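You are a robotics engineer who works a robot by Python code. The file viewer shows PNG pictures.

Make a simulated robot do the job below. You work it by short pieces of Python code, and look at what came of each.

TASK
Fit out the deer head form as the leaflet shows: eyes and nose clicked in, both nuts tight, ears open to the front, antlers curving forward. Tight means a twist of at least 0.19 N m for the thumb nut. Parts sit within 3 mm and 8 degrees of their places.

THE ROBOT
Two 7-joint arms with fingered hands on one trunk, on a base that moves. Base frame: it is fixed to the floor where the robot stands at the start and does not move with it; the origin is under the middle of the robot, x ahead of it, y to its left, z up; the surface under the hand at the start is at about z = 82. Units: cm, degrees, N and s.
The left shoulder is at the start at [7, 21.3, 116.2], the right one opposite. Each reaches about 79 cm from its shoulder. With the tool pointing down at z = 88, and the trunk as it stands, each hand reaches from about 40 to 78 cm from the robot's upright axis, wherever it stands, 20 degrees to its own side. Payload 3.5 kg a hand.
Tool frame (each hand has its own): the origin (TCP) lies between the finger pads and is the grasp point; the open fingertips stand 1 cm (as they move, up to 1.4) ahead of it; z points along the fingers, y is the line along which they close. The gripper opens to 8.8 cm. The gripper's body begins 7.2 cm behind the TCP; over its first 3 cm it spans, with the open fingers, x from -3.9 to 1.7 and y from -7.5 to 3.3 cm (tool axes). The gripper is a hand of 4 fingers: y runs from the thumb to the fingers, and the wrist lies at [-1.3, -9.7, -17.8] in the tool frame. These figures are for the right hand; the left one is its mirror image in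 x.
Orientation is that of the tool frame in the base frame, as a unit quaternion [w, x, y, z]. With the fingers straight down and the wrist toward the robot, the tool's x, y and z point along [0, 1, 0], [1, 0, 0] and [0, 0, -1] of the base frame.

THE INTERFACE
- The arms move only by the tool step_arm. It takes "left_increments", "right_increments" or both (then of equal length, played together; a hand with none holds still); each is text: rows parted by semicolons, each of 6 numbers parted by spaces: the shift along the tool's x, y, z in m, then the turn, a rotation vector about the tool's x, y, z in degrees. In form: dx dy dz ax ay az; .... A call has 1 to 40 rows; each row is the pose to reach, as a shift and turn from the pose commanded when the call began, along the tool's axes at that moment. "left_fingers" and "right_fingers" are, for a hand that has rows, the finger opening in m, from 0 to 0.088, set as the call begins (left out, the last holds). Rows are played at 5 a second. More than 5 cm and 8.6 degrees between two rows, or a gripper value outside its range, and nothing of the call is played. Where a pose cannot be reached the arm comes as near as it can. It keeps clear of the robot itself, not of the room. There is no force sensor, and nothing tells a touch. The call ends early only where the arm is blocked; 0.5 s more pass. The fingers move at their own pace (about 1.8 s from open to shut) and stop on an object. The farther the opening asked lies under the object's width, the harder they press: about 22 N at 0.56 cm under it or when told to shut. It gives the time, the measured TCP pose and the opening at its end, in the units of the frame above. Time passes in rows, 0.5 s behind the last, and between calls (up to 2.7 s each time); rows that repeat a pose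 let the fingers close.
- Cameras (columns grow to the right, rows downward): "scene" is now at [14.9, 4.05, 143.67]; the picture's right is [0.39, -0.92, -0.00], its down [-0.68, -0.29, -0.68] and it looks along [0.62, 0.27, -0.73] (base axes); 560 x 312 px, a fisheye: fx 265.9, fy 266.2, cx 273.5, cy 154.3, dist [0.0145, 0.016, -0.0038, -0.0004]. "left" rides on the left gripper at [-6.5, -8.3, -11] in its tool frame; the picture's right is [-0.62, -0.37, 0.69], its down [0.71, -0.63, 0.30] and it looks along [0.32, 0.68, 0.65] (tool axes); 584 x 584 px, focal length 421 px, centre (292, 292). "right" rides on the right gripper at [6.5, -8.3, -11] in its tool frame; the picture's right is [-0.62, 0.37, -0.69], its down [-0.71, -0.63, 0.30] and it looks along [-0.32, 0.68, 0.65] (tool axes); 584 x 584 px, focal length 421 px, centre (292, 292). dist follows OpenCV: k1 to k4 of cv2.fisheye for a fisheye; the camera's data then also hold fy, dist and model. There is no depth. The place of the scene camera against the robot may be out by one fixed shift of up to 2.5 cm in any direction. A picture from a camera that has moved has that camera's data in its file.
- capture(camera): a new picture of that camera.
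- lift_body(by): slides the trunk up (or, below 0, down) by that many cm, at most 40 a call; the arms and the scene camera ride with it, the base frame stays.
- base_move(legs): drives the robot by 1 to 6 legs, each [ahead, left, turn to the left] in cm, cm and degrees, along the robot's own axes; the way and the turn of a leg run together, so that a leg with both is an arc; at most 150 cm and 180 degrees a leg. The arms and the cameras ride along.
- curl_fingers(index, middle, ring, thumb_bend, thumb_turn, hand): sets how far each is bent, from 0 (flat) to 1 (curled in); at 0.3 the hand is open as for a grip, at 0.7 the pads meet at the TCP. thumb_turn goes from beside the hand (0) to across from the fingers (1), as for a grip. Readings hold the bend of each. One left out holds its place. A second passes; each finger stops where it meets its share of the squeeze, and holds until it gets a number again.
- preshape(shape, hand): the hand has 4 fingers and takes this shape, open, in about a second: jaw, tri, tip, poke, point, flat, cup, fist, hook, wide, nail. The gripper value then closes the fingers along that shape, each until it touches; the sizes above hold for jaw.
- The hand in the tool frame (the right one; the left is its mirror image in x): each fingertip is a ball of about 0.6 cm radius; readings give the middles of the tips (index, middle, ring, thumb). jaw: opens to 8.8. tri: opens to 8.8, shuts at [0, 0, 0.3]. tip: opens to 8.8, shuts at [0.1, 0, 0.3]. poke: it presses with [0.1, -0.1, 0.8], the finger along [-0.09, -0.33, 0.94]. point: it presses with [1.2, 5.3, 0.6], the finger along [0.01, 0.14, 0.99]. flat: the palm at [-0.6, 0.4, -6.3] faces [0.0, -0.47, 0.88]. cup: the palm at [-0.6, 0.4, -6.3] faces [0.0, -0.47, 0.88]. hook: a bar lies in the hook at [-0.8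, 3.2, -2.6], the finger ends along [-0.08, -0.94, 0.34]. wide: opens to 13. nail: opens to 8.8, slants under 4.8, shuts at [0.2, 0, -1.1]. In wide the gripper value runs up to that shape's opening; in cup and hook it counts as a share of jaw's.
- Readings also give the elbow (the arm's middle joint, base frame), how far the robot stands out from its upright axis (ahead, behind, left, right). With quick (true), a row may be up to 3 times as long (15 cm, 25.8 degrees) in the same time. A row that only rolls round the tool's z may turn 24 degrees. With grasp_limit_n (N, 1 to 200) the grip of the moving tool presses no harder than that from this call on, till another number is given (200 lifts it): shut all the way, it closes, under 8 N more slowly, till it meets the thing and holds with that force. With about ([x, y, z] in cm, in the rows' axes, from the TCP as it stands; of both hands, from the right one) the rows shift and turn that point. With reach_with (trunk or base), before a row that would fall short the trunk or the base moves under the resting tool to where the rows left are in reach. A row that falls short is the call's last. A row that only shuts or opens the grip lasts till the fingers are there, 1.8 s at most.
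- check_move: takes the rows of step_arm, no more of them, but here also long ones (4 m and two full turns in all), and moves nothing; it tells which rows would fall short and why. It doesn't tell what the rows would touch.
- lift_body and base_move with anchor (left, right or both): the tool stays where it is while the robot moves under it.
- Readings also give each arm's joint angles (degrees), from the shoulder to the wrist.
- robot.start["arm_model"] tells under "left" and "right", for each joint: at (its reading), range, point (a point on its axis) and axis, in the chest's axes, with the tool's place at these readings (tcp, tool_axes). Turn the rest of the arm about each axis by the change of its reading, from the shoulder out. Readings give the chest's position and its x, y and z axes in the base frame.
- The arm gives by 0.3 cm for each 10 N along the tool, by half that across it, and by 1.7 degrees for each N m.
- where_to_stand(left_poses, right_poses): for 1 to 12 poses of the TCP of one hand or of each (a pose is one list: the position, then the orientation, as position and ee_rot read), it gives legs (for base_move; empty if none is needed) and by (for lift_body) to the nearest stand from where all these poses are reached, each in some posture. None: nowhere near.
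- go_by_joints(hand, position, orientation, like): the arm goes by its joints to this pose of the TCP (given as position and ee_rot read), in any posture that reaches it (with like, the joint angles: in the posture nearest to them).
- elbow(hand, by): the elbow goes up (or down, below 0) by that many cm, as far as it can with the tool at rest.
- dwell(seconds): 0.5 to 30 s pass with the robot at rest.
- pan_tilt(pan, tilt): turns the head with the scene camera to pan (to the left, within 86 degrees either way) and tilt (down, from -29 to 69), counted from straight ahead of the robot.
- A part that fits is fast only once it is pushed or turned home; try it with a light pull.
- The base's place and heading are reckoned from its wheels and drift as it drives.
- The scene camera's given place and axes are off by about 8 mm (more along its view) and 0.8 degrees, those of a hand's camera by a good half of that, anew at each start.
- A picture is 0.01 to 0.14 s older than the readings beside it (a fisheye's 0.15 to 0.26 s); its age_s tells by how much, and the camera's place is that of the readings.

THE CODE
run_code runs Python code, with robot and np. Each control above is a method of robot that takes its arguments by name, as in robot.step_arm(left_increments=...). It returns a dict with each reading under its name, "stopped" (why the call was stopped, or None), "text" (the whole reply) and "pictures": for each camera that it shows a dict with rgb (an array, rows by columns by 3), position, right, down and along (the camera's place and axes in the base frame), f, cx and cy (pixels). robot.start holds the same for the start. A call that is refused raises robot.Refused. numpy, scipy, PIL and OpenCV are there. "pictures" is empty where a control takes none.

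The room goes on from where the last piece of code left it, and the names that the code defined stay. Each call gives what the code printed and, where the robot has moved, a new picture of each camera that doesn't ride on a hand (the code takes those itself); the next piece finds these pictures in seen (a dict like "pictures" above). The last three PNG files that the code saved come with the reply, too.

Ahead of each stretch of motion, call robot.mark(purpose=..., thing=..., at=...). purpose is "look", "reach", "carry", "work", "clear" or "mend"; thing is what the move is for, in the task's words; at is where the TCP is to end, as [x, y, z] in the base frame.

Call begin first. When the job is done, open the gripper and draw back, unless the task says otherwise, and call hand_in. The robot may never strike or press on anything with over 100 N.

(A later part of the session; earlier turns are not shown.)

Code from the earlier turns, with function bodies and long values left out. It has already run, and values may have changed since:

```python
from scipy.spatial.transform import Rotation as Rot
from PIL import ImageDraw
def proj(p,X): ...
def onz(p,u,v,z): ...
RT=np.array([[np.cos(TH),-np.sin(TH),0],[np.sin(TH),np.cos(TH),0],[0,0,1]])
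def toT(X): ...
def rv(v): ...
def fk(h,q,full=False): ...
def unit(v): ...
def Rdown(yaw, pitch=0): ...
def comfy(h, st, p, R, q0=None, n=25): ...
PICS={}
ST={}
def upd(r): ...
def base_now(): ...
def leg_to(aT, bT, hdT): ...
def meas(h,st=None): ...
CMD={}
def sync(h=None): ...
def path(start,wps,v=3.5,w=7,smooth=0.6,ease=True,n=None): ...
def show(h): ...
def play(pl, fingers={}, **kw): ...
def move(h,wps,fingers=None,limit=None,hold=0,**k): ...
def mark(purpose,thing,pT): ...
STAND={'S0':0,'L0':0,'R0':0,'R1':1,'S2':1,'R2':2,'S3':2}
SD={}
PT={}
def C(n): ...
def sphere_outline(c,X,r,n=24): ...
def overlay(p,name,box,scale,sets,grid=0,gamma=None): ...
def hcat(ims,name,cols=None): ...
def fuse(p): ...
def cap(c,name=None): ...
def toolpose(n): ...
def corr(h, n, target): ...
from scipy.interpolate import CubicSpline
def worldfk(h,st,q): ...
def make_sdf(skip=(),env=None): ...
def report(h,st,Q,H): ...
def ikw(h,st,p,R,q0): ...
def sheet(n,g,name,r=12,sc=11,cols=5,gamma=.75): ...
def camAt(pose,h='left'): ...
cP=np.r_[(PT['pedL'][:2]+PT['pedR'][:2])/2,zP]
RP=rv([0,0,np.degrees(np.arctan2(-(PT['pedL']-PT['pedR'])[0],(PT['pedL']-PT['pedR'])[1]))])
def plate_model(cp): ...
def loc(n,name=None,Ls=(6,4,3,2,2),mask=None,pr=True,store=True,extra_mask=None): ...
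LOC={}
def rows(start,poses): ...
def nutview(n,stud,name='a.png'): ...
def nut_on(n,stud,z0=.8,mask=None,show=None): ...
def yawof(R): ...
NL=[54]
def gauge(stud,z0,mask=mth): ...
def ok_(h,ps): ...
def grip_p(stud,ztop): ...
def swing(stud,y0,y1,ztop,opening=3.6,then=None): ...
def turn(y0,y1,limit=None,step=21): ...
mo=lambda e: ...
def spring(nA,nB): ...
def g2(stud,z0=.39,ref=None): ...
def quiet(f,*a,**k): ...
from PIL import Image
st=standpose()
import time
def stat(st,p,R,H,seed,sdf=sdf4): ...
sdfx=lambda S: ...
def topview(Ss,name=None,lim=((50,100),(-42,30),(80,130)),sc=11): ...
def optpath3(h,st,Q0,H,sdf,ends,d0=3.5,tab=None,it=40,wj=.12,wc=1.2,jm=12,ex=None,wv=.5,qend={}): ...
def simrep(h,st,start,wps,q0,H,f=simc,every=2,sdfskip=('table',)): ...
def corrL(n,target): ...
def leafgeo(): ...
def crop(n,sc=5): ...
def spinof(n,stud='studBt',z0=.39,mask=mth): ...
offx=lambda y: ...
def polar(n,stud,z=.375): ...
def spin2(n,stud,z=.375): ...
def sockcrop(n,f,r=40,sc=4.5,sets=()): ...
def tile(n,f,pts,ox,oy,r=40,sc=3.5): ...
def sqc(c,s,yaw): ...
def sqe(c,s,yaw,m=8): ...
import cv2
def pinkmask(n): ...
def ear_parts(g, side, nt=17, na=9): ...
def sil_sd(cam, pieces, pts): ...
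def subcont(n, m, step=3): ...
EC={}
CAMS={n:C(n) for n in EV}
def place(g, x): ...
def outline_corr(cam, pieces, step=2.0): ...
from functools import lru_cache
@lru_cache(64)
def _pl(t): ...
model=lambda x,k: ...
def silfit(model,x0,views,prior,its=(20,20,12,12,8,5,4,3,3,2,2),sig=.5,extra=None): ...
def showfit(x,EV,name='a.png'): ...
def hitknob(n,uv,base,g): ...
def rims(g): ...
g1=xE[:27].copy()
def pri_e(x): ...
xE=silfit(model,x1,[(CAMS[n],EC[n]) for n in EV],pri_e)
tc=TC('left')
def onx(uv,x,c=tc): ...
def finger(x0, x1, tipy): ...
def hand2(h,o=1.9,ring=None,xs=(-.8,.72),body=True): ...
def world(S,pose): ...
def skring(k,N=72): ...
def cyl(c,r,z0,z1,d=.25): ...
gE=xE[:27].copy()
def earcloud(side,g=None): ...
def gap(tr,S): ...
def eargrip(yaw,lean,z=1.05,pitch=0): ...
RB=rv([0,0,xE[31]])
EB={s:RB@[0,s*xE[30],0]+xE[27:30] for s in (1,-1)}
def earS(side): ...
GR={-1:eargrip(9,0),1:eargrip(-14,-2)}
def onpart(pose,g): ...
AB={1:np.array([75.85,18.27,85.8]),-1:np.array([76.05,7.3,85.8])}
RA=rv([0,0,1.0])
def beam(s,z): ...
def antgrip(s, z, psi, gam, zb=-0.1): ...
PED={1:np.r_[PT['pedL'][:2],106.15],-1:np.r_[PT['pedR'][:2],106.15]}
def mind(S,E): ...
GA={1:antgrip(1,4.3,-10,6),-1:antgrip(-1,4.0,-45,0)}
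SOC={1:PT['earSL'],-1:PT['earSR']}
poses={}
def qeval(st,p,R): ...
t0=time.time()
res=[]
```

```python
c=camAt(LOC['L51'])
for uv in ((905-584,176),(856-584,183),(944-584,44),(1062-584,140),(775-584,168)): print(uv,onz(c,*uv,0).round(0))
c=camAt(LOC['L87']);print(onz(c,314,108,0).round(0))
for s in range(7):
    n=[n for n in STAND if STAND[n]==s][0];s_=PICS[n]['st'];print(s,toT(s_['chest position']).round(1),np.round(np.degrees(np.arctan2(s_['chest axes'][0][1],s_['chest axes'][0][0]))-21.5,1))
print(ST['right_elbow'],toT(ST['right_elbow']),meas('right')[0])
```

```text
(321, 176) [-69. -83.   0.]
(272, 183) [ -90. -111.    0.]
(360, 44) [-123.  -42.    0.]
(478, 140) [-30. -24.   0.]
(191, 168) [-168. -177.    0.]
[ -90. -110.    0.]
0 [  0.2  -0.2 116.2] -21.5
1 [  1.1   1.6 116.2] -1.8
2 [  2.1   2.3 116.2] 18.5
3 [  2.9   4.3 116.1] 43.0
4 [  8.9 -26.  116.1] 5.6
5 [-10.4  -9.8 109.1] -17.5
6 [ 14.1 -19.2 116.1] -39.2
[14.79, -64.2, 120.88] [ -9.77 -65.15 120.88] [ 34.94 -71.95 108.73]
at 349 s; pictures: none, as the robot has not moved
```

```python
TO=np.zeros(3);RT0=RT.copy()
def toT(X): return np.array(X)@RT+TO
def frT(X): return (np.array(X)-TO)@RT.T
def standpose():
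    c,hd=base_now();return (*[float(x) for x in toT(c)[:2]],float(hd-np.degrees(np.arctan2(RT[1,0],RT[0,0]))),float(c[2]))
for n in PICS: C(n)
mark('clear','thumb nut',[77,-27,111])
p0=CMD['left'][0];move('left',[(p0+[0,0,2.5],CMD['left'][1]),(np.array([77,-27,111.]),Rdown(-70))],v=2.5,w=7)
cap('scene','S35');cap('left','L105');NL[0]=105
l=leg_to(1.7,-30.3,-25);print(l)
mark('reach','ear',onpart((EB[-1],RB),GR[-1])[0])
r=upd(robot.base_move(legs=[l]));sync();print(standpose(),CMD['left'][0],yawof(CMD['left'][1]))
cap('scene','S36');cap('left','L106');NL[0]=106
hcat([Image.fromarray(PICS[n]['rgb']).resize((1120,624),Image.BICUBIC) for n in ('S35','S36')],'a.png',1)
hcat([Image.fromarray(PICS[n]['rgb']) for n in ('L105','L106')],'b.png')
```

```text
left at [ 76.99 -26.92 111.13] err [-0.01  0.08  0.13] rot err [-0.23  0.23 -0.17] open 3.64 q [153.2, 26.7, -14.5, 95.8, -18.0, -29.0, -48.0]
[-4.828813229799068, -16.199869434931404, 14.173949065799775]
(1.4234437255270533, -30.547245505286686, -25.221080848064855, 122.03) [ 64.06 -23.   111.18] -56.473689870178696
at 353 s; pictures: scene, a.png, b.png
```

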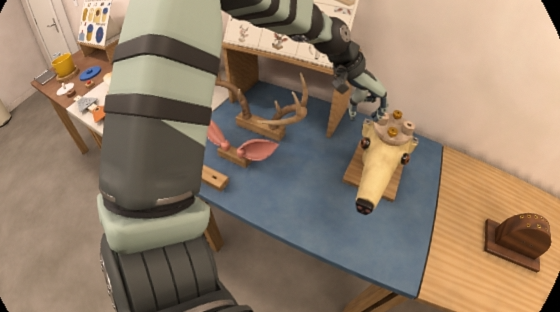

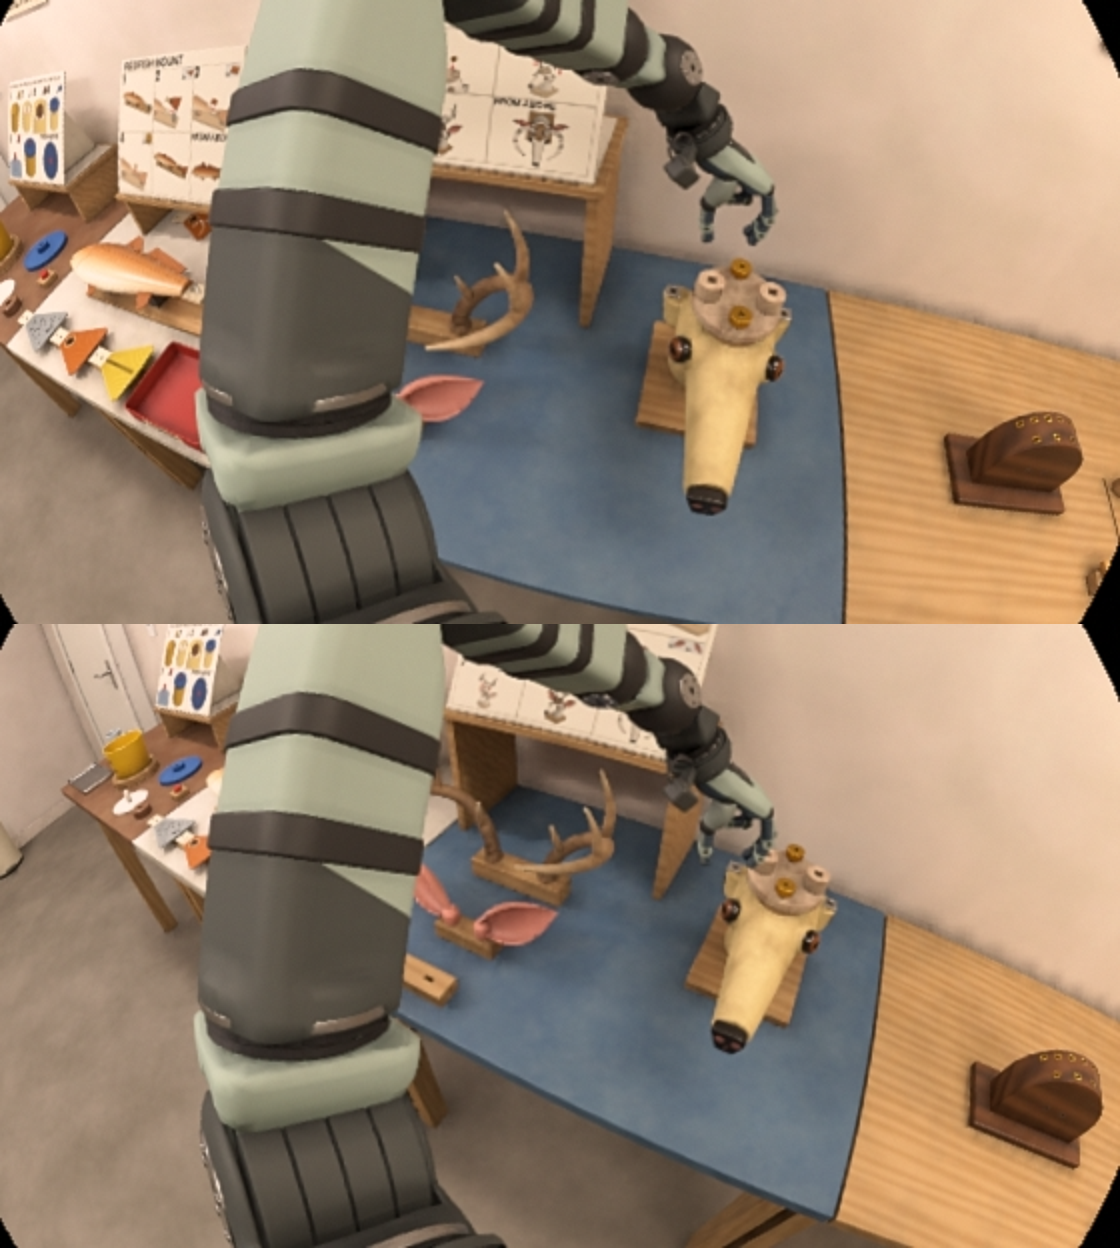

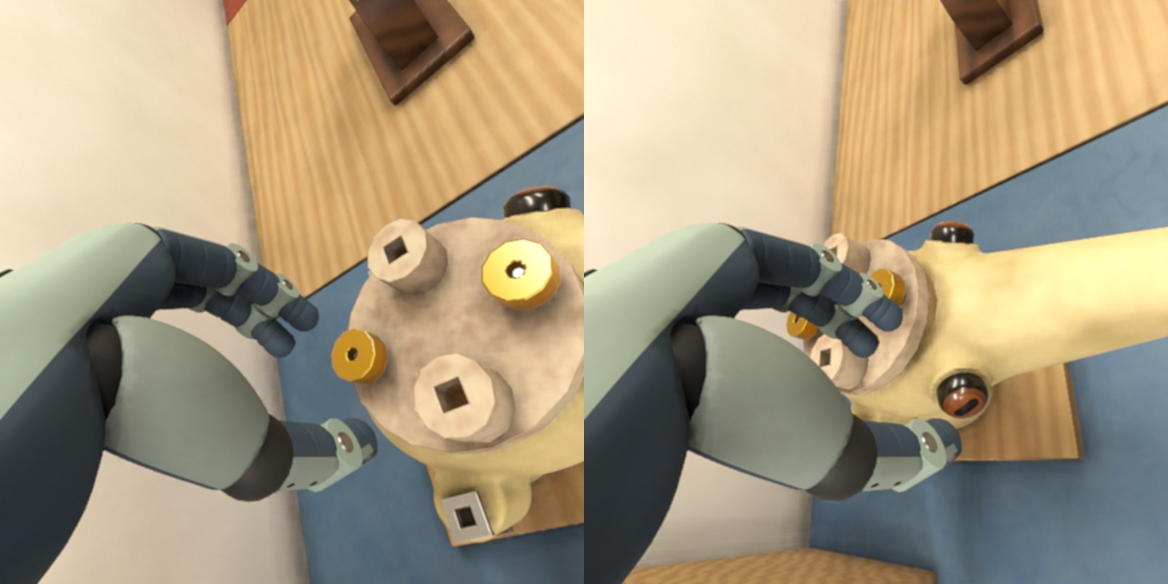

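```python
KP={'nF':PT['studFt']+[0,0,.38],'nB':PT['studBt']+[0,0,.37],'pedR':PT['pedR'],'g2':PT['antRg2'],'g3':PT['antRg3'],'tip':PT['antRtip'],'brow':PT['antRbrow'],'earRtip':PT['earRtip'],'sR':PT['earSR'],'sL':PT['earSL']}
ims=[]
for n in ('S35','S36'): ims+=sheet(n,{k:proj(C(n),p) for k,p in KP.items()},None,r=8,sc=17)
hcat(ims,'a.png',5)
overlay(PICS['L106'],'b.png',(180,220,400,440),4,[proj(C('L106'),plate_model(RP.T@(C('L106')['position']-cP))[0]@RP.T+cP)])
```

```text
at 353 s; pictures: a.png, b.png
```

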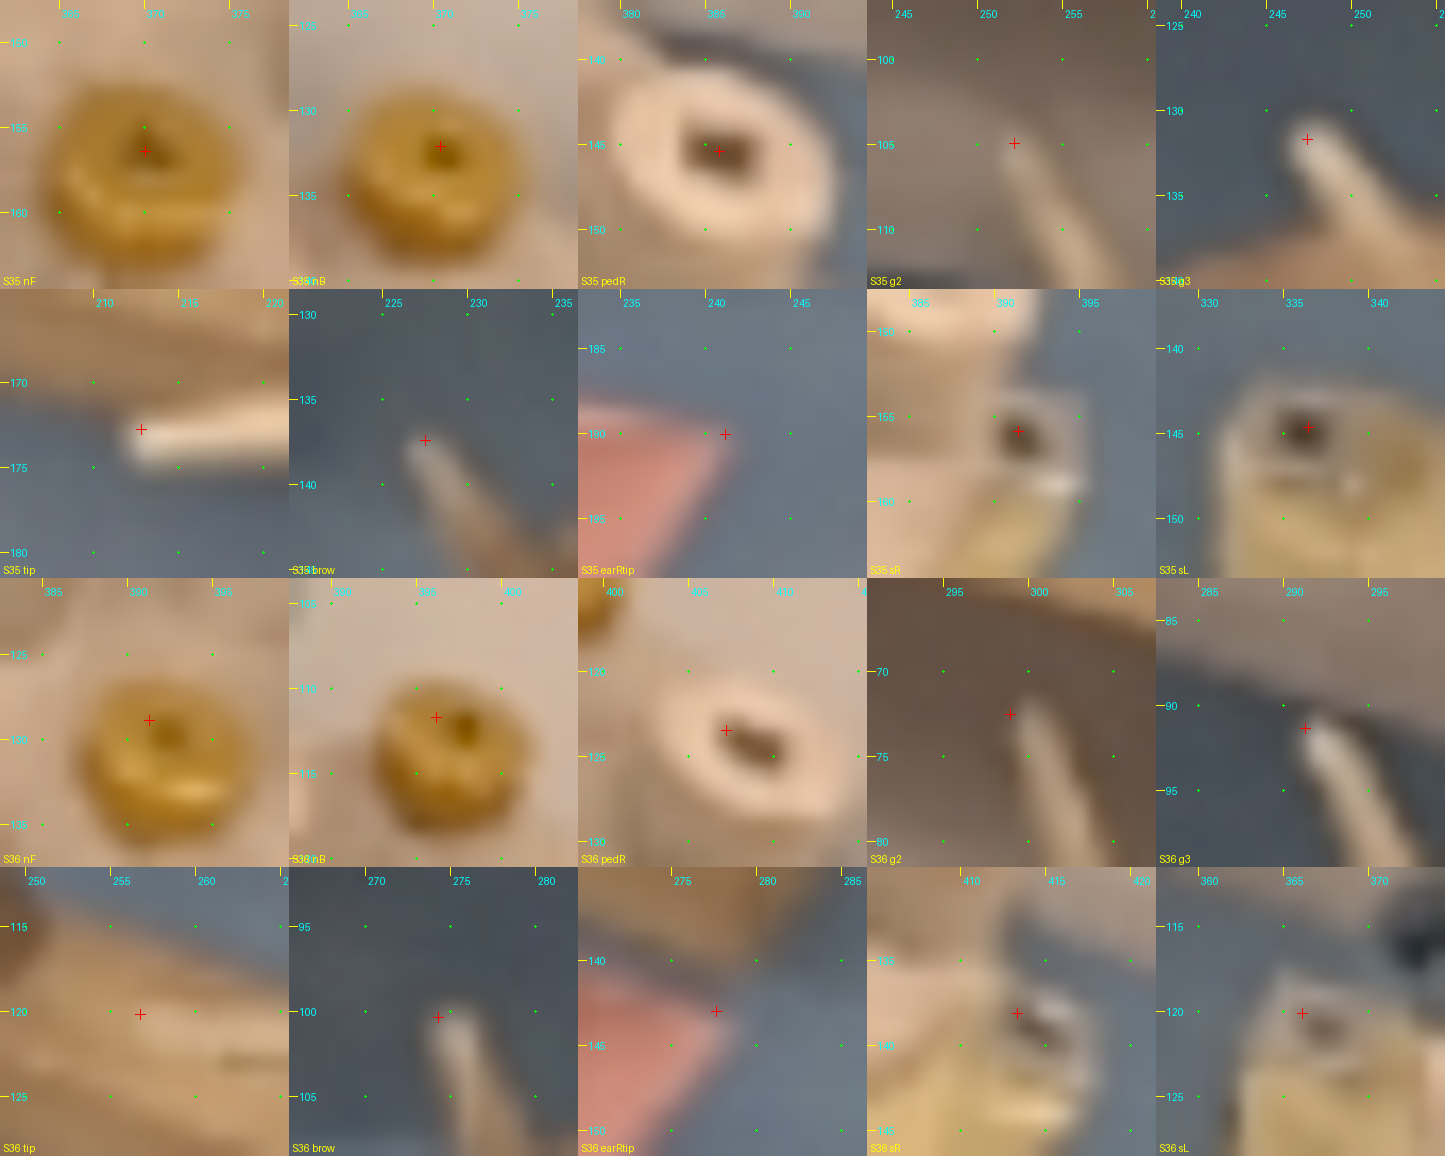

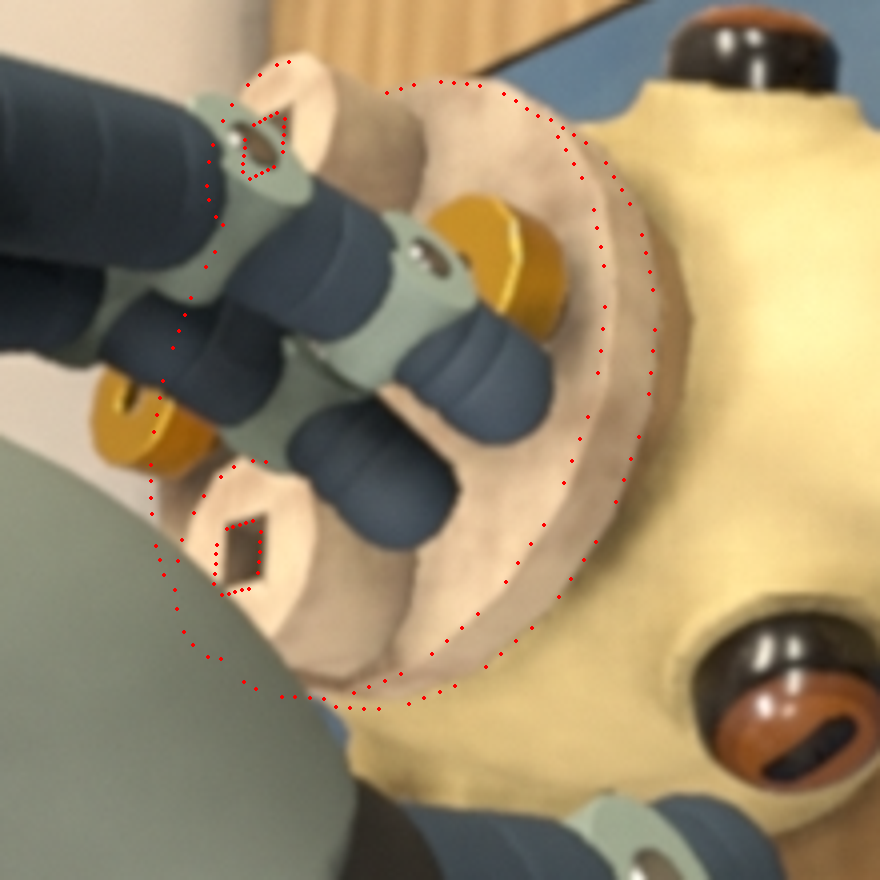

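```python
def rereg(dyaw,d,names):
    global RT,TO
    c=toT(ST['chest position']);Rz=rv([0,0,dyaw]);RT=RT@Rz.T;TO=Rz@(TO-c)+c+np.array(d,float)
    for n in names:
        for k in('_R','_p','_c','_cR','_fused'): PICS[n].pop(k,None)
        fuse(PICS[n]);C(n)
    sync()
loc('L105');loc('L106')
rereg(.2,[.05,0,0],['S36','L106']);loc('L106');st=standpose();print(st)
print({k:(proj(C('S36'),p)).round(1) for k,p in KP.items()})
q_now=np.array(ST['left_joint angles']);H2=hand2('left',2.7,5)[::2]
gp=onpart((EB[-1],RB),GR[-1]);pre=(gp[0]+[0,0,3.2],gp[1])
sdfE=make_sdf(('table','earR','earblk'))
w=[CMD['left'],(np.array([57,-10,110.]),Rdown(-25)),(np.array([54,5,104.]),Rdown(0)),(np.array([57,9.5,96.]),Rdown(9)),pre]
ps=path(w[0],w[1:],n=17,ease=False);Q0=[ikw('left',st,*w[0],q_now)]
for p,R in ps: q=Q0[-1].copy();q[0]=min(q[0],155);Q0.append(ikw('left',st,p,R,q))
n=len(Q0);Q6=optpath3('left',st,Q0,H2,make_sdf(('table','earblk','earR')),{0:(*w[0],12,6),n-1:(*pre,12,6),n-2:(pre[0]+[-.5,.3,2.8],pre[1],4,2)},d0=3.8,it=40,qend={0:Q0[0]})
report('left',st,Q6,H2)
```

```text
L105 n [35 17 13 26 40] med 0.14 shift [-0.1  -0.1  -0.04] rot [ 0.19 -0.02  0.22] sd [0.01 0.01 0.02] bias [ 0.2 -0.1 -0.  -0.1 -0. ]
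L106 n [ 7 16 17  2  0] med 0.27 shift [0.11 0.08 0.03] rot [-0.01  0.01  0.02] sd [0.08 0.08 0.1 ] bias [ 0.1 -0.5  0.2 -0.1  0. ]
L106 n [ 7 16 17  2  0] med 0.28 shift [ 0.03 -0.12  0.08] rot [-0.02  0.01 -0.  ] sd [0.08 0.08 0.1 ] bias [ 0.  -0.4  0.3 -0.   0. ]
(1.4734437255270536, -30.54724550528669, -25.02108084806485, 122.03)
{'nF': array([392.2, 129.3]), 'nB': array([397.1, 112.2]), 'pedR': array([408.1, 124. ]), 'g2': array([299.9,  72.7]), 'g3': array([292.2,  91.5]), 'tip': array([257.6, 120.3]), 'brow': array([275.1, 100.5]), 'earRtip': array([278.4, 143.2]), 'sR': array([414.2, 138.6]), 'sL': array([367. , 120.5])}
[ 64.1 -22.8 111.2] [-56.   0.   0.] top 6.2 low 110.2 [153.  26. -14.  95. -18. -29. -48.]
[ 63.  -19.9 110.6] [-52.  -2.   1.] top 7.2 low 109.6 [155.  25. -21.  98. -20. -28. -45.]
[ 62. -17. 110.] [-47.  -4.   2.] top 9.1 low 109.0 [156.  24. -27. 101. -22. -27. -43.]
[ 60.9 -14.1 109.5] [-42.  -5.   2.] form 11.2 low 108.4 [157.  22. -32. 104. -24. -26. -40.]
[ 59.9 -11.2 109. ] [-36.  -6.   2.] antR 8.2 low 107.8 [158.  21. -38. 106. -26. -24. -38.]
[ 59.   -8.4 108.6] [-31.  -7.   2.] antR 5.4 low 107.4 [158.  20. -43. 108. -27. -23. -36.]
[ 58.3  -5.6 108.2] [-25.  -8.   2.] antR 3.5 low 107.0 [158.  20. -48. 109. -28. -21. -34.]
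[ 58.1  -2.9 107.9] [-20.  -8.   1.] antR 3.2 low 106.7 [158.  20. -51. 109. -28. -19. -32.]
[ 58.4  -0.5 107.5] [-15.  -6.  -0.] antR 4.4 low 106.3 [157.  22. -54. 108. -28. -16. -31.]
[ 58.9   1.8 106.9] [-10.  -5.  -1.] antR 3.5 low 105.8 [156.  23. -56. 107. -28. -13. -29.]
[ 59.5   3.8 106. ] [-6. -3. -1.] antR 3.2 low 104.9 [155.  25. -57. 106. -28. -10. -27.]
[ 59.8   5.6 104.5] [-2. -2. -1.] antR 3.3 low 103.5 [153.  28. -57. 105. -27.  -6. -26.]
[ 59.8   7.  102.6] [ 1. -2. -1.] antR 4.1 low 101.6 [151.  31. -57. 104. -27.  -3. -24.]
[ 59.7   8.1 100.3] [ 4. -1. -1.] antR 4.8 low 99.4 [149.  34. -56. 103. -26.   1. -23.]
[59.6  8.9 97.9] [ 7. -1. -0.] earR 4.4 low 97.0 [146.  37. -55. 102. -25.   4. -23.]
[59.5  9.5 95.4] [ 8. -0. -0.] earR 2.9 low 94.5 [143.  41. -53. 101. -24.   8. -22.]
[59.5  9.8 92.8] [10. -0. -0.] earR 1.6 low 91.8 [139.  44. -50.  99. -24.  10. -22.]
[59.9  9.5 90. ] [10.  0.  0.] earR 0.9 low 89.1 [134.  47. -45.  96. -22.  12. -22.]
at 353 s; pictures: none, as the robot has not moved
```

```python
W6=[worldfk('left',st,q) for q in Q6]
ps=path(CMD['left'],W6[1:16],v=3.2,w=7,smooth=.4);ok_('left',ps)
play({'left':ps},{'left':4.2});print(ST['left_bend'],ST['left_fingertips'])
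r=upd(robot.curl_fingers(ring=.28,hand='left'));print(r['text'])
def capL():
    NL[0]+=1;n='L%d'%NL[0];cap('left',n);return n
n=capL();print(n);c=C(n)
pcs=[P@RB.T+EB[s] for s in (1,-1) for P in ear_parts(gE,s)]
overlay(PICS[n],'a.png',(0,0,584,584),1.8,[outline_corr(c,pcs,3)[3]])
```

```text
left at [59.55  9.52 95.2 ] err [ 0.08 -0.   -0.2 ] rot err [-0.1   0.2   0.36] open 4.17 q [145.0, 41.8, -52.2, 101.5, -22.5, 7.4, -22.8]
[0.51, 0.51, 0.95, 0.5, 1.0] [[-0.79, 2.59, 0.31], [0.67, 2.76, 0.25], [2.14, -0.52, -4.6], [0.03, -2.81, 0.2]]
time: 357.4
left_position: [52.08, 30.52, 95.24]
left_ee_rot: [-0.003, 0.5, 0.866, -0.003]
left_opening: 3.96
left_shape: fingers
left_bend: [0.51, 0.51, 0.79, 0.5, 1.0]
left_fingertips: [[-0.79, 2.59, 0.31], [0.67, 2.76, 0.25], [2.28, 0.12, -2.42], [0.03, -2.81, 0.2]]
left_joint angles: [145.0, 41.7, -52.2, 101.5, -22.5, 7.4, -22.9]
left_elbow: [35.17, 13.6, 137.86]
right_position: [60.09, -58.52, 108.74]
right_ee_rot: [-0.118, 0.535, 0.623, 0.558]
right_opening: 3.96
right_shape: nail
right_bend: [0.6, 0.93, 0.95, 0.4, 1.0]
right_fingertips: [[0.13, 2.56, -1.16], [-0.71, -0.3, -3.9], [-2.11, -0.56, -4.66], [0.02, -2.61, -1.16]]
right_joint angles: [114.5, 86.6, 30.3, 111.4, -34.5, -16.0, -52.0]
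right_elbow: [19.91, -78.91, 121.04]
trunk travel left (down, up): [-78.3, 5.7]
robot x, y, heading: [12.21, -27.91, -3.7]
stands out: [53.1, 26.5, 66.2, 56.9]
chest position: [12.42, -27.82, 122.0]
chest axes: [[0.9979, -0.0647, -0.002], [0.0647, 0.9979, -0.0002], [0.002, 0.0001, 1.0]]
head pan, tilt: [54.9, 48.0]
L107
at 357 s; pictures: scene, a.png
```

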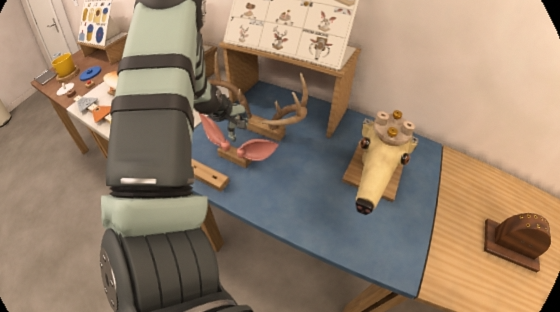

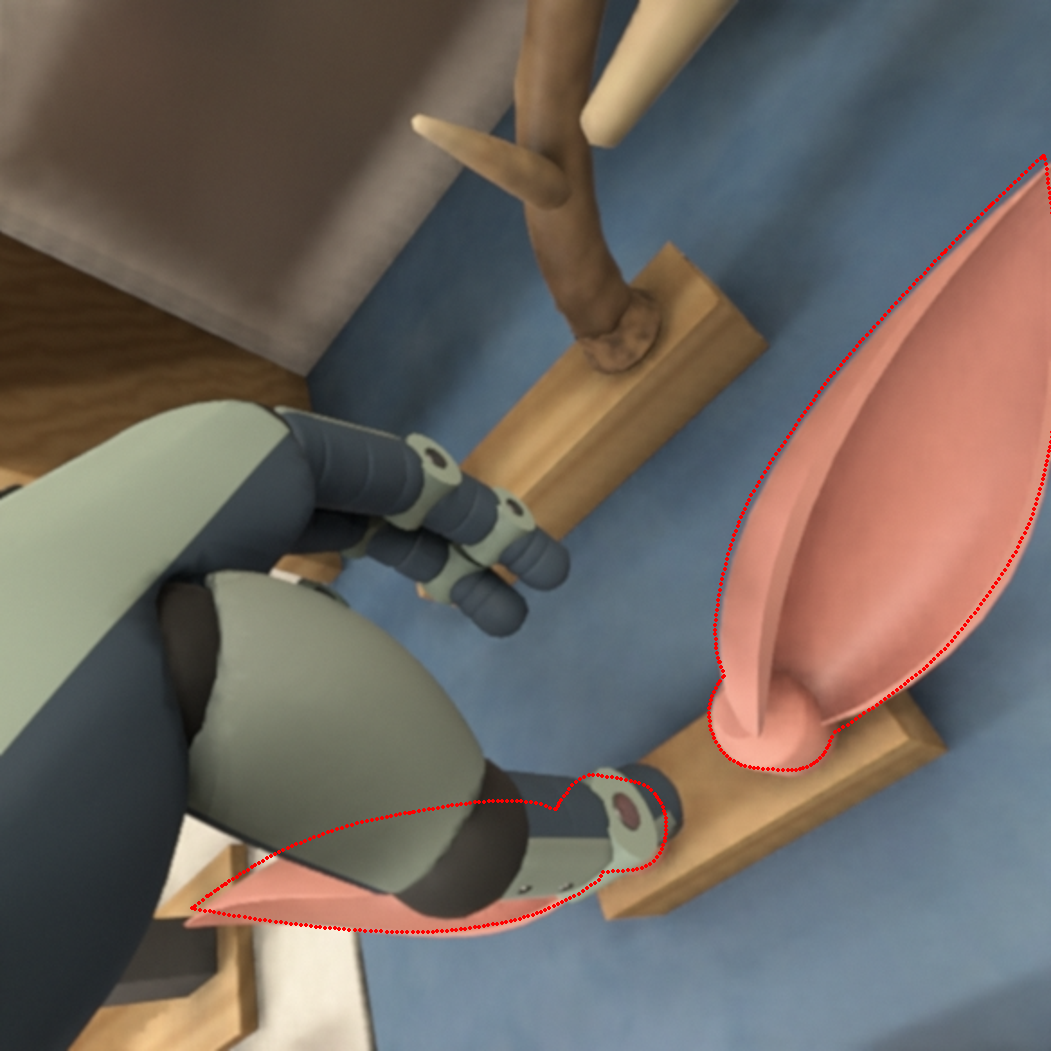

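```python
def handmask(n,grow=4):
    a=PICS[n]['rgb'].astype(float);s=PICS[n]['st'];f=np.array(s['left_fingertips']);m=Image.new('L',(584,584));d=ImageDraw.Draw(m)
    S=np.vstack([hand2('left',f[0,1],f[2,1] if f[2,2]>-1.5 else None,body=False,xs=(f[0,0],f[1,0])),hand2('left',-f[3,1],9,body=False,xs=(f[0,0],f[1,0]))[-75:]])
    for sp in S:
        if (sp[:3]-tc['position'])@tc['along']>sp[3]+.5: d.polygon([tuple(x) for x in sphere_outline(tc,sp[:3],sp[3],16)],fill=255)
    m=np.array(m)>0;m[380:,:105]=True;return cv2.dilate(m.astype('uint8'),np.ones((2*grow+1,2*grow+1)))>0
def earedges(n,step=3):
    e=subcont(n,pinkmask(n),step);m=handmask(n);return e[~m[e[:,1].round().astype(int),e[:,0].round().astype(int)]]
EV=['R12','R10','R6','R5','R4','L0','L1','L107'];CAMS['L107']=C('L107');EC['L107']=earedges('L107')
x1=np.r_[xE,0,0,0]
def pri_e(x): return np.r_[x[33:54]/.03,x[54:]/.06,(x[:27]-g1)/np.r_[[.3]*5,[.08]*3,[.3]*4,.1,[.3]*5,.1,[.3]*8],x[32]/.3]
xE2=silfit(model,x1,[(CAMS[n],EC[n]) for n in EV],pri_e,its=(8,8,5,4,3,3,2,2));print(xE2.round(2),silfit.info)
overlay(PICS['L107'],'a.png',(100,60,584,560),2.2,[outline_corr(C('L107'),model(xE2,7),4)[3],EC['L107']])
```

```text
[ 1.3   1.36  0.69  1.92  2.89 -1.37  0.34  2.1   2.6  11.71  8.21 -0.13  0.51  1.76  3.05  3.49  2.85  1.45  0.72  2.2   2.39  2.14  1.77  0.87
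 -0.24 -0.12  1.54 59.9  12.58 85.46  3.05  0.71  0.23  0.01 -0.03 -0.01 -0.05  0.   -0.01  0.02  0.04 -0.01  0.03  0.02  0.05  0.   -0.01  0.
  0.01  0.03 -0.02  0.01 -0.03  0.   -0.1  -0.04 -0.03] (1466, 1534, 0.38)
at 357 s; pictures: a.png
```

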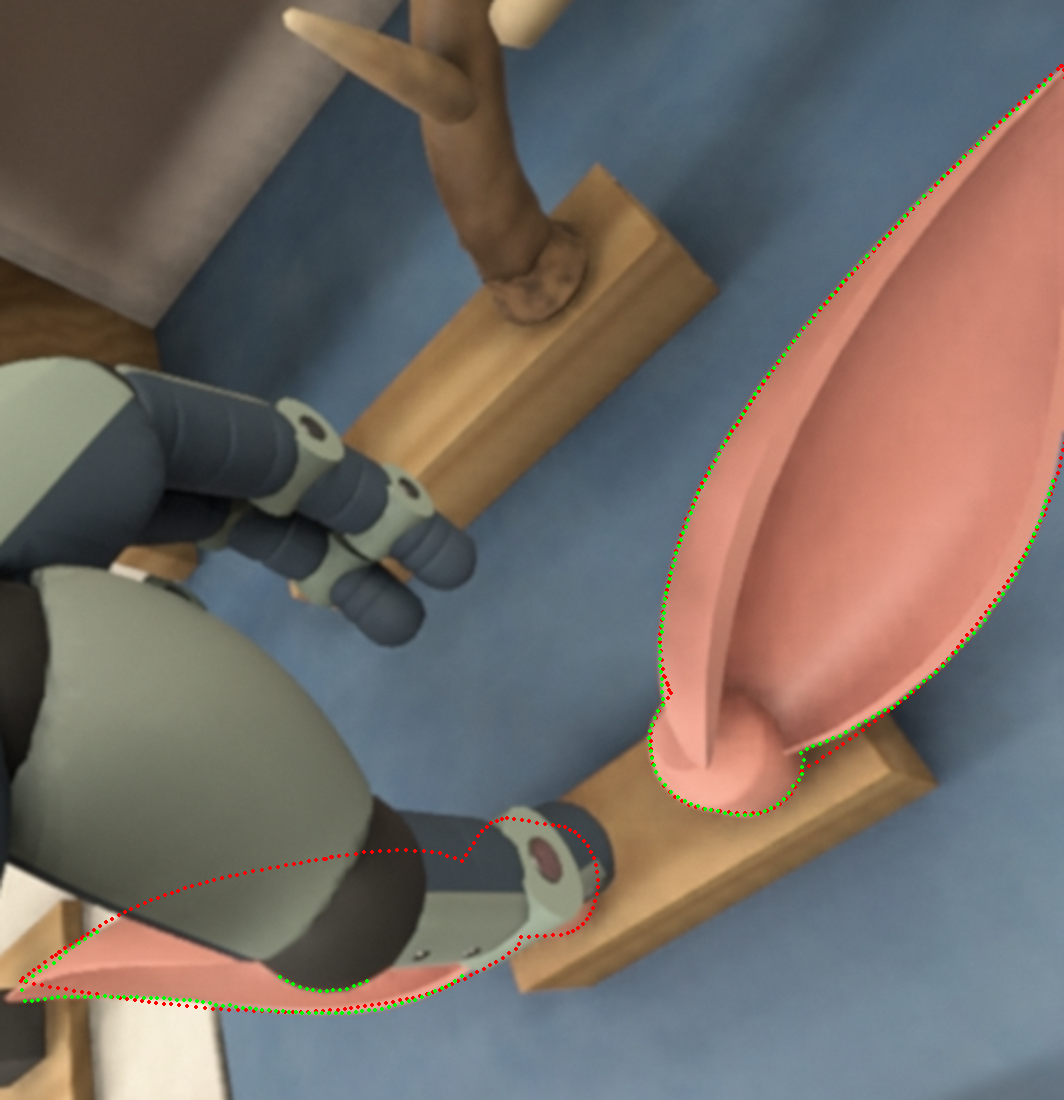

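```python
eb=RB@[0,-xE2[30],0]+xE2[27:30]+xE2[54:57];print(eb)
gp=onpart((eb,RB),GR[-1]);tg=corr('left','L107',gp)
ps=path(CMD['left'],[(tg[0]+[0,0,3.5],tg[1]),tg],v=1.8,w=4,smooth=.4);ok_('left',ps)
play({'left':ps});print(ST['left_bend'],ST['left_fingertips'],ST['left_shape'])
n=capL();c=C(n);print(n)
overlay(PICS[n],'a.png',(0,0,584,584),1.8,[outline_corr(c,[P@RB.T+eb for P in ear_parts(xE2[:27],-1)],4)[3]])
```

```text
[59.84  9.49 85.43]
left at [59.8   9.57 86.72] err [ 0.13  0.04 -0.16] rot err [-0.14  0.05  0.3 ] open 3.96 q [130.7, 52.5, -39.0, 94.1, -20.2, 14.5, -24.7]
[0.51, 0.51, 0.35, 0.5, 1.0] [[-0.79, 2.59, 0.31], [0.67, 2.76, 0.25], [2.27, 4.5, -0.05], [0.03, -2.81, 0.2]] fingers
L108
at 360 s; pictures: scene, a.png
```

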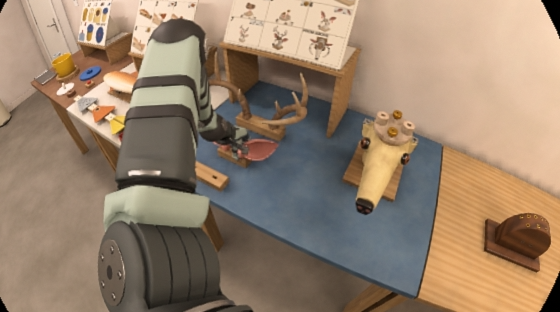

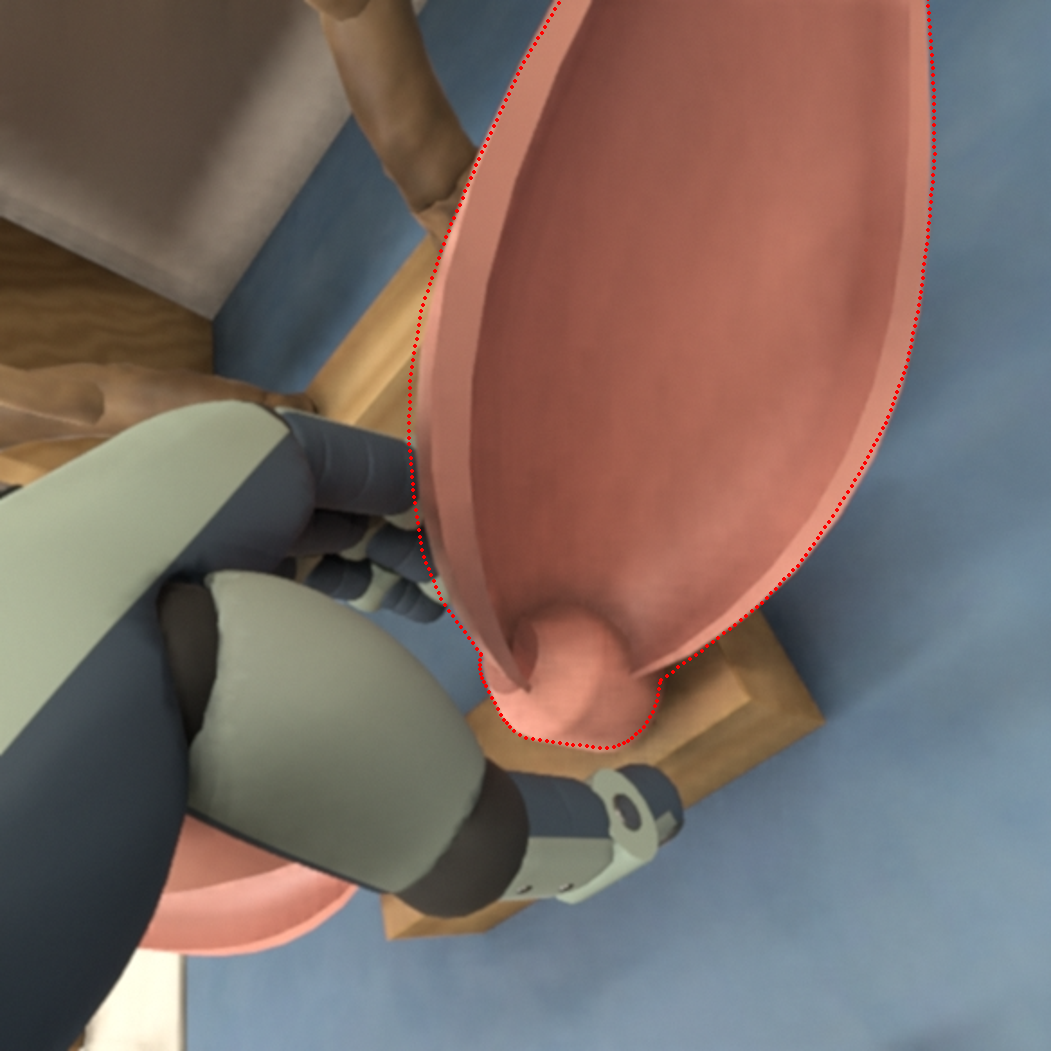

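```python
TS=np.array([0,.07,.16,.3,.48,.68,.86,1.])
def ear_parts(g,side,nt=21,na=9):
    r0,r1,r2,h1,h2=g[:5];B=g[5:8];T=g[8:11];roll,arc=g[11:13];w=np.r_[g[13:20],.06];d=np.r_[g[20:27],.06];fo=np.r_[0,g[27:33],0];so=np.r_[0,g[33:39],0]
    t=np.linspace(0,2*np.pi,24,endpoint=False);ring=lambda r,z:np.c_[r*np.cos(t),r*np.sin(t),0*t+z]
    knob=np.vstack([ring(r0,0),ring(r1,h1),ring(r2,h2)])
    u=unit(T-B);f=unit(np.array([1.,0,0])-u*u[0]);s=np.cross(f,u);f,s=np.cos(roll)*f+np.sin(roll)*s,np.cos(roll)*s-np.sin(roll)*f
    tt=np.linspace(0,1,nt)**(1.25 if nt==21 else 1);ph=np.linspace(-1,1,na)*arc;W,D,FO,SO=CubicSpline(TS,np.c_[w,d,fo,so])(tt).T
    sec=(B+tt[:,None]*(T-B)+FO[:,None]*f+SO[:,None]*s)[:,None]+(W[:,None]*np.sin(ph))[...,None]*s+(D[:,None]*(np.cos(ph)-np.cos(arc))/(1-np.cos(arc)))[...,None]*f
    M=np.array([1,side,1.]);sec=sec*M;return [knob*M]+[sec[k:k+2].reshape(-1,3) for k in range(nt-1)]
from scipy.interpolate import CubicSpline
T0=np.array([0,.1,.25,.45,.65,.85,1.]);o=xE2
g2_=np.r_[o[:5],-.85,.5,1.95,o[8:11],o[11],1.57,np.interp(TS[:-1],T0,np.r_[.95,o[13:18],0]),np.interp(TS[:-1],T0,np.r_[.9,1.7,o[20:24],0]),-.35*4*TS[1:-1]*(1-TS[1:-1]),np.zeros(6)]
NG=39
@lru_cache(64)
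def _pl(t): t=np.array(t);return place(t[:NG],t[NG:NG+6])
def model(x,k):
    v=x[NG+6+6*k:NG+12+6*k];c=np.array([60,12.6,87]) if k<7 else np.array([59.9,9.5,86.7]);Rk=rv(v[3:]);return [(P-c)@Rk.T+c+v[:3] for P in _pl(tuple(x[:NG+6]))]
EV=['R12','R10','R6','R5','R4','L0','L1','L107','L108'];CAMS['L108']=C('L108');EC['L108']=earedges('L108')
def pri_e(x):
    g=x[:NG];V=x[NG+6:].reshape(-1,6);sec=ear_parts(g,1)[1][:9];lo,up=(sec[0],sec[-1]) if sec[0,2]<sec[-1,2] else (sec[-1],sec[0])
    return np.r_[(V[:,:3]/.04).ravel(),(V[:,3:]/.08).ravel(),(g-g2_)/np.r_[[.3]*11,.2,.1,[.25]*14,[.15]*12],x[NG+5]/.3,(lo-[-.8,1.07,1.08])/.03,(up-[-.79,.05,2.82])/.03]
t0=time.time();xE3=silfit(model,np.r_[g2_,o[27:33],np.zeros(54)],[(CAMS[n],EC[n]) for n in EV],pri_e,its=(12,8,8,5,4,3,3,2,2));print(xE3[:NG+6].round(2),xE3[NG+6:].reshape(-1,6).round(2),silfit.info,time.time()-t0)
hcat([overlay(PICS['L107'],None,(100,60,584,560),1.6,[outline_corr(C('L107'),model(xE3,7),4)[3]]),overlay(PICS['L108'],None,(100,0,584,500),1.6,[outline_corr(C('L108'),model(xE3,8),4)[3]])],'a.png')
```

```text
[ 1.32  1.35  0.73  1.95  2.86 -0.82  0.54  1.96  2.2  11.86  8.59 -0.08  1.64  1.02  1.81  2.54  3.24  3.43  2.67  1.33  1.19  1.94  2.4   2.66
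  2.18  1.1   0.39 -0.29 -0.55 -0.64 -0.4   0.02  0.17  0.    0.   -0.05 -0.1  -0.11 -0.08 59.89 12.56 85.43  3.06  0.74  0.2 ] [[ 0.    0.02  0.02  0.14 -0.13  0.18]
 [-0.01 -0.02 -0.01 -0.02  0.06 -0.  ]
 [ 0.05  0.03 -0.01  0.04  0.02 -0.11]
 [ 0.06 -0.01  0.01 -0.04 -0.04 -0.01]
 [ 0.03 -0.02  0.01 -0.04 -0.03  0.03]
 [ 0.02  0.02  0.02 -0.02  0.03  0.04]
 [ 0.02 -0.01  0.03  0.04  0.01 -0.07]
 [-0.08  0.   -0.03 -0.12 -0.02 -0.01]
 [-0.09 -0.01 -0.05 -0.05  0.07 -0.01]] (1798, 1817, 0.2) 15.815404415130615
at 360 s; pictures: a.png
```

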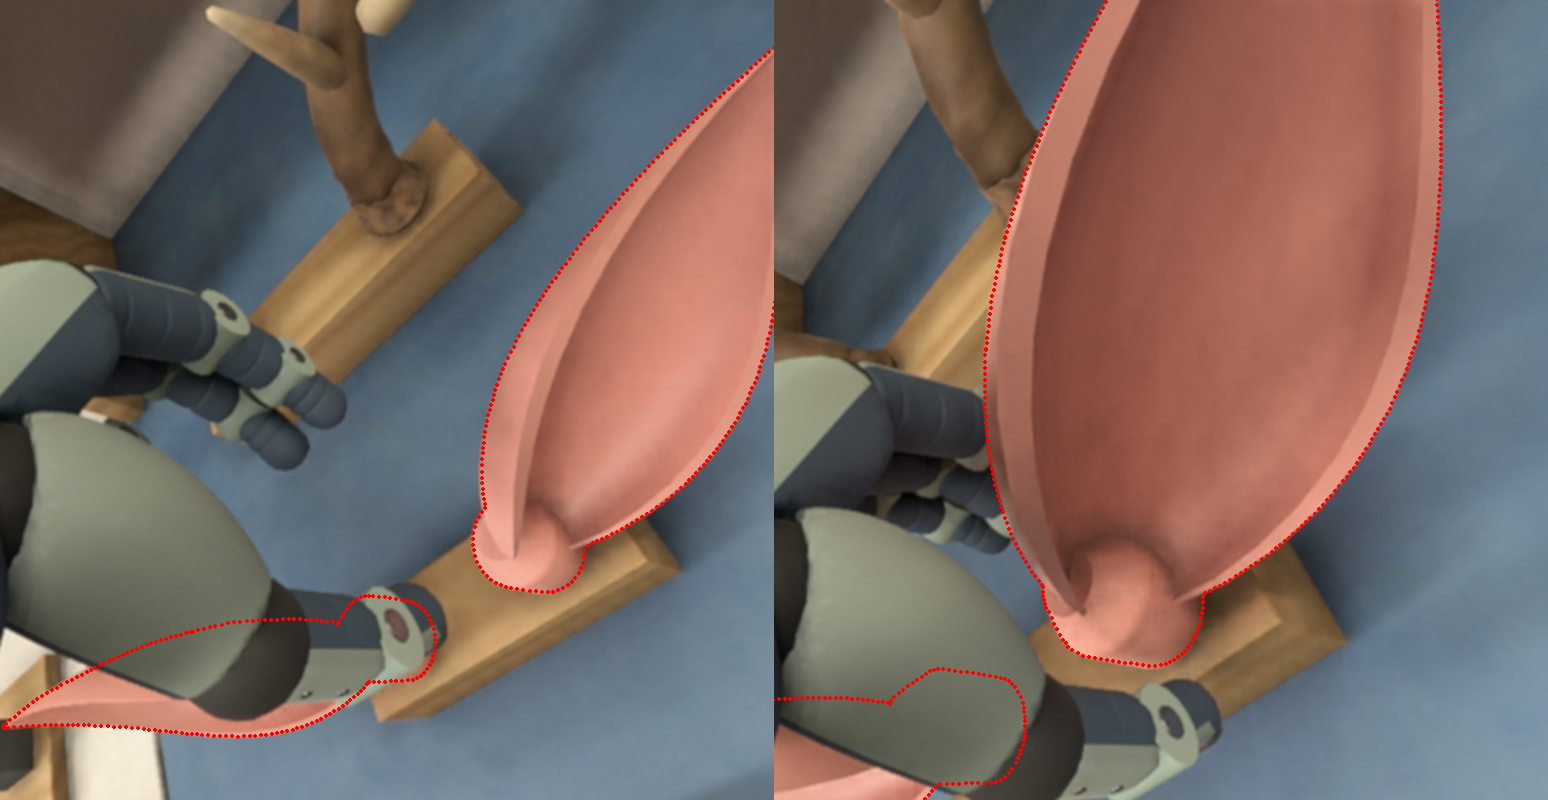

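```python
gE=xE3[:NG].copy();EPC={s:ear_parts(gE,s) for s in (1,-1)};RB=rv([0,0,xE3[NG+4]]);EB={s:RB@[0,s*xE3[NG+3],0]+xE3[NG:NG+3]+[-.08,0,-.04] for s in (1,-1)}
def fit_part(n,pcs,pose,E,cam=None,ctr=(0,0,1),sd=(.5,8),its=(12,8,5,3,2,2,2),pr=True,prior=None):
    cam=cam or tc;p,R=pose;ctr=np.array(ctr,float);c=p+R@ctr
    P=lambda x:(c+x[:3]-rv(x[3:])@R@ctr,rv(x[3:])@R)
    def mod(x,k): pp,RR=P(x);return [Q@RR.T+pp for Q in pcs]
    x=silfit(mod,np.zeros(6),[(cam,E)],lambda x:np.r_[x[:3]/sd[0],x[3:]/sd[1],prior(*P(x)) if prior else []],its=its)
    if pr: print(n,silfit.info,'d',x.round(2),'sd',silfit.sd.round(2))
    fit_part.uv=outline_corr(cam,mod(x,0),4)[3];fit_part.E=E;return P(x)
def rel(pose,tool): return tool[1].T@(pose[0]-tool[0]),tool[1].T@pose[1]
hE=fit_part('L108',EPC[-1],rel((EB[-1],RB),toolpose('L108')),earedges('L108'))
print('knob centre in tool',(hE[0]+hE[1]@[0,0,1.05]).round(2),'axis',hE[1][:,2].round(3),'x',hE[1][:,0].round(3))
hE0=hE
```

```text
L108 (254, 283, 0.21) d [-0.03 -0.05 -0.03  1.06  0.8  -0.38] sd [0.   0.01 0.01 0.22 0.11 0.07]
knob centre in tool [-0.1  -0.05  0.32] axis [-0.01  0.02 -1.  ] x [-0.15  0.99  0.02]
at 360 s; pictures: none, as the robot has not moved
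```

```python
r=upd(robot.curl_fingers(index=.7,middle=.7,thumb_bend=.7,hand='left'));print(ST['left_bend'],ST['left_fingertips'],ST['left_opening'],ST['time']);show('left')
n=capL();h=fit_part(n,EPC[-1],hE0,earedges(n));print(rel(h,hE0)[0].round(2),Rot.from_matrix(rel(h,hE0)[1]).as_rotvec(degrees=True).round(2))
overlay(PICS[n],'a.png',(100,0,584,520),1.8,[fit_part.uv])
```

```text
[0.54, 0.58, 0.27, 0.71, 1.0] [[-0.59, 1.95, 0.58], [0.97, 1.7, 0.73], [2.35, 5.26, -0.05], [-0.11, -1.29, 0.39]] 1.84 361.2
left at [59.73  9.5  86.99] err [ 0.06 -0.03  0.11] rot err [-0.21  0.13  0.3 ] open 1.84 q [130.8, 52.4, -39.2, 94.3, -20.2, 14.5, -24.8]
L109 (217, 256, 0.16) d [-0.02  0.38  0.18 -1.76 -2.06  0.25] sd [0.   0.01 0.02 0.33 0.2  0.12]
[ 0.42  0.   -0.17] [-1.76 -2.05 -0.27]
at 361 s; pictures: scene, a.png
```

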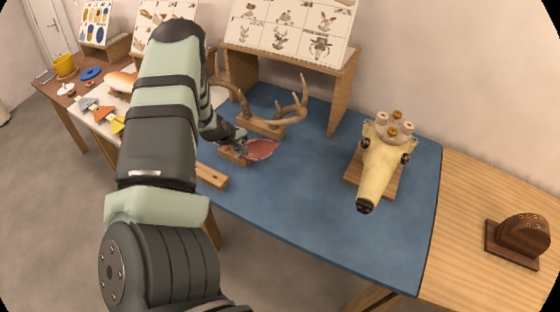

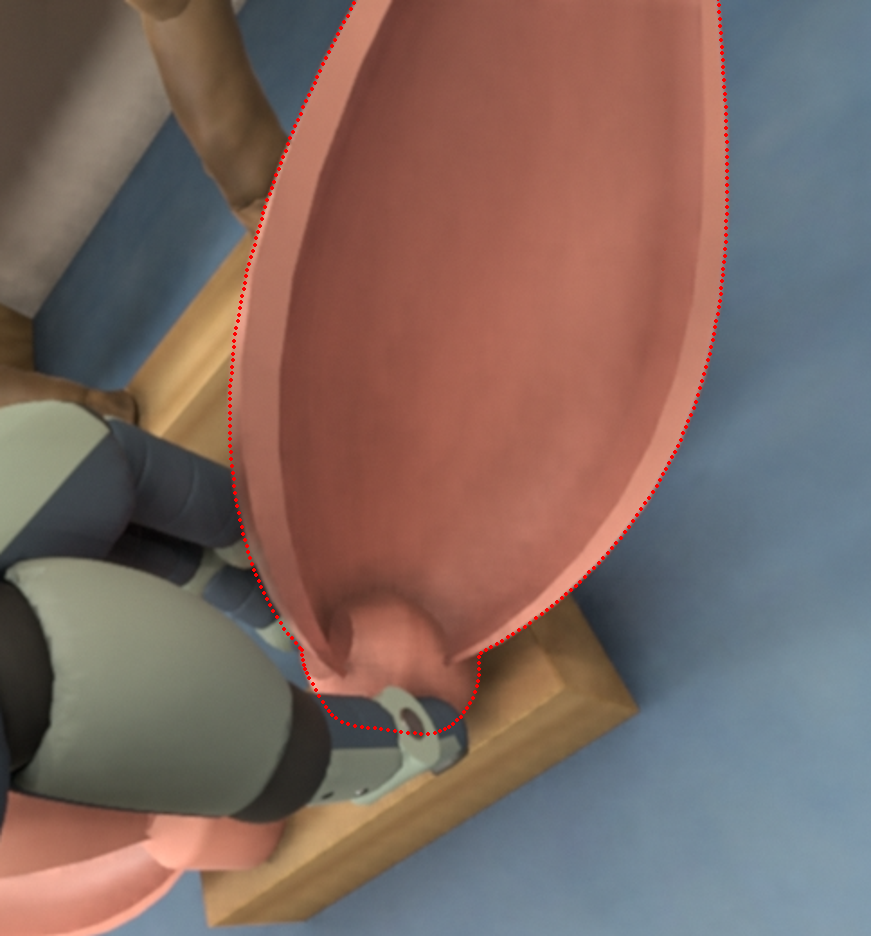

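```python
mark('carry','ear',onpart((SOC[-1],RP),GR[-1])[0])
p0,R0=CMD['left'];move('left',[(p0+[.05,0,1.4],R0)],v=.5)
print(ST['left_bend'],ST['left_fingertips'])
n=capL();h=fit_part(n,EPC[-1],h,earedges(n));print(rel(h,hE0)[0].round(2),Rot.from_matrix(rel(h,hE0)[1]).as_rotvec(degrees=True).round(2))
blk=np.array([[58.0,6.95,82.05],[58.0,6.95,84.6],[58,18.1,82.05],[58,18.1,84.6]])
hcat([overlay(PICS[k],None,(150,200,500,540),2.2,[proj(C(k),blk)]) for k in ('L108',n)],'a.png')
```

```text
left at [59.51  9.67 87.73] err [-0.21  0.14 -0.55] rot err [-0.25  0.55  0.35] open 1.84 q [132.9, 51.1, -41.2, 95.7, -20.4, 13.9, -24.3]
[0.54, 0.57, 0.27, 0.72, 1.0] [[-0.77, 2.0, 0.66], [0.97, 1.7, 0.73], [2.35, 5.26, -0.05], [-0.05, -1.22, 0.45]]
L110 (214, 255, 0.17) d [-0.02  0.04  0.15  0.71  0.61  0.31] sd [0.01 0.01 0.02 0.32 0.19 0.12]
[ 0.45 -0.01 -0.32] [-1.27 -1.25 -0.58]
at 362 s; pictures: scene, a.png
```

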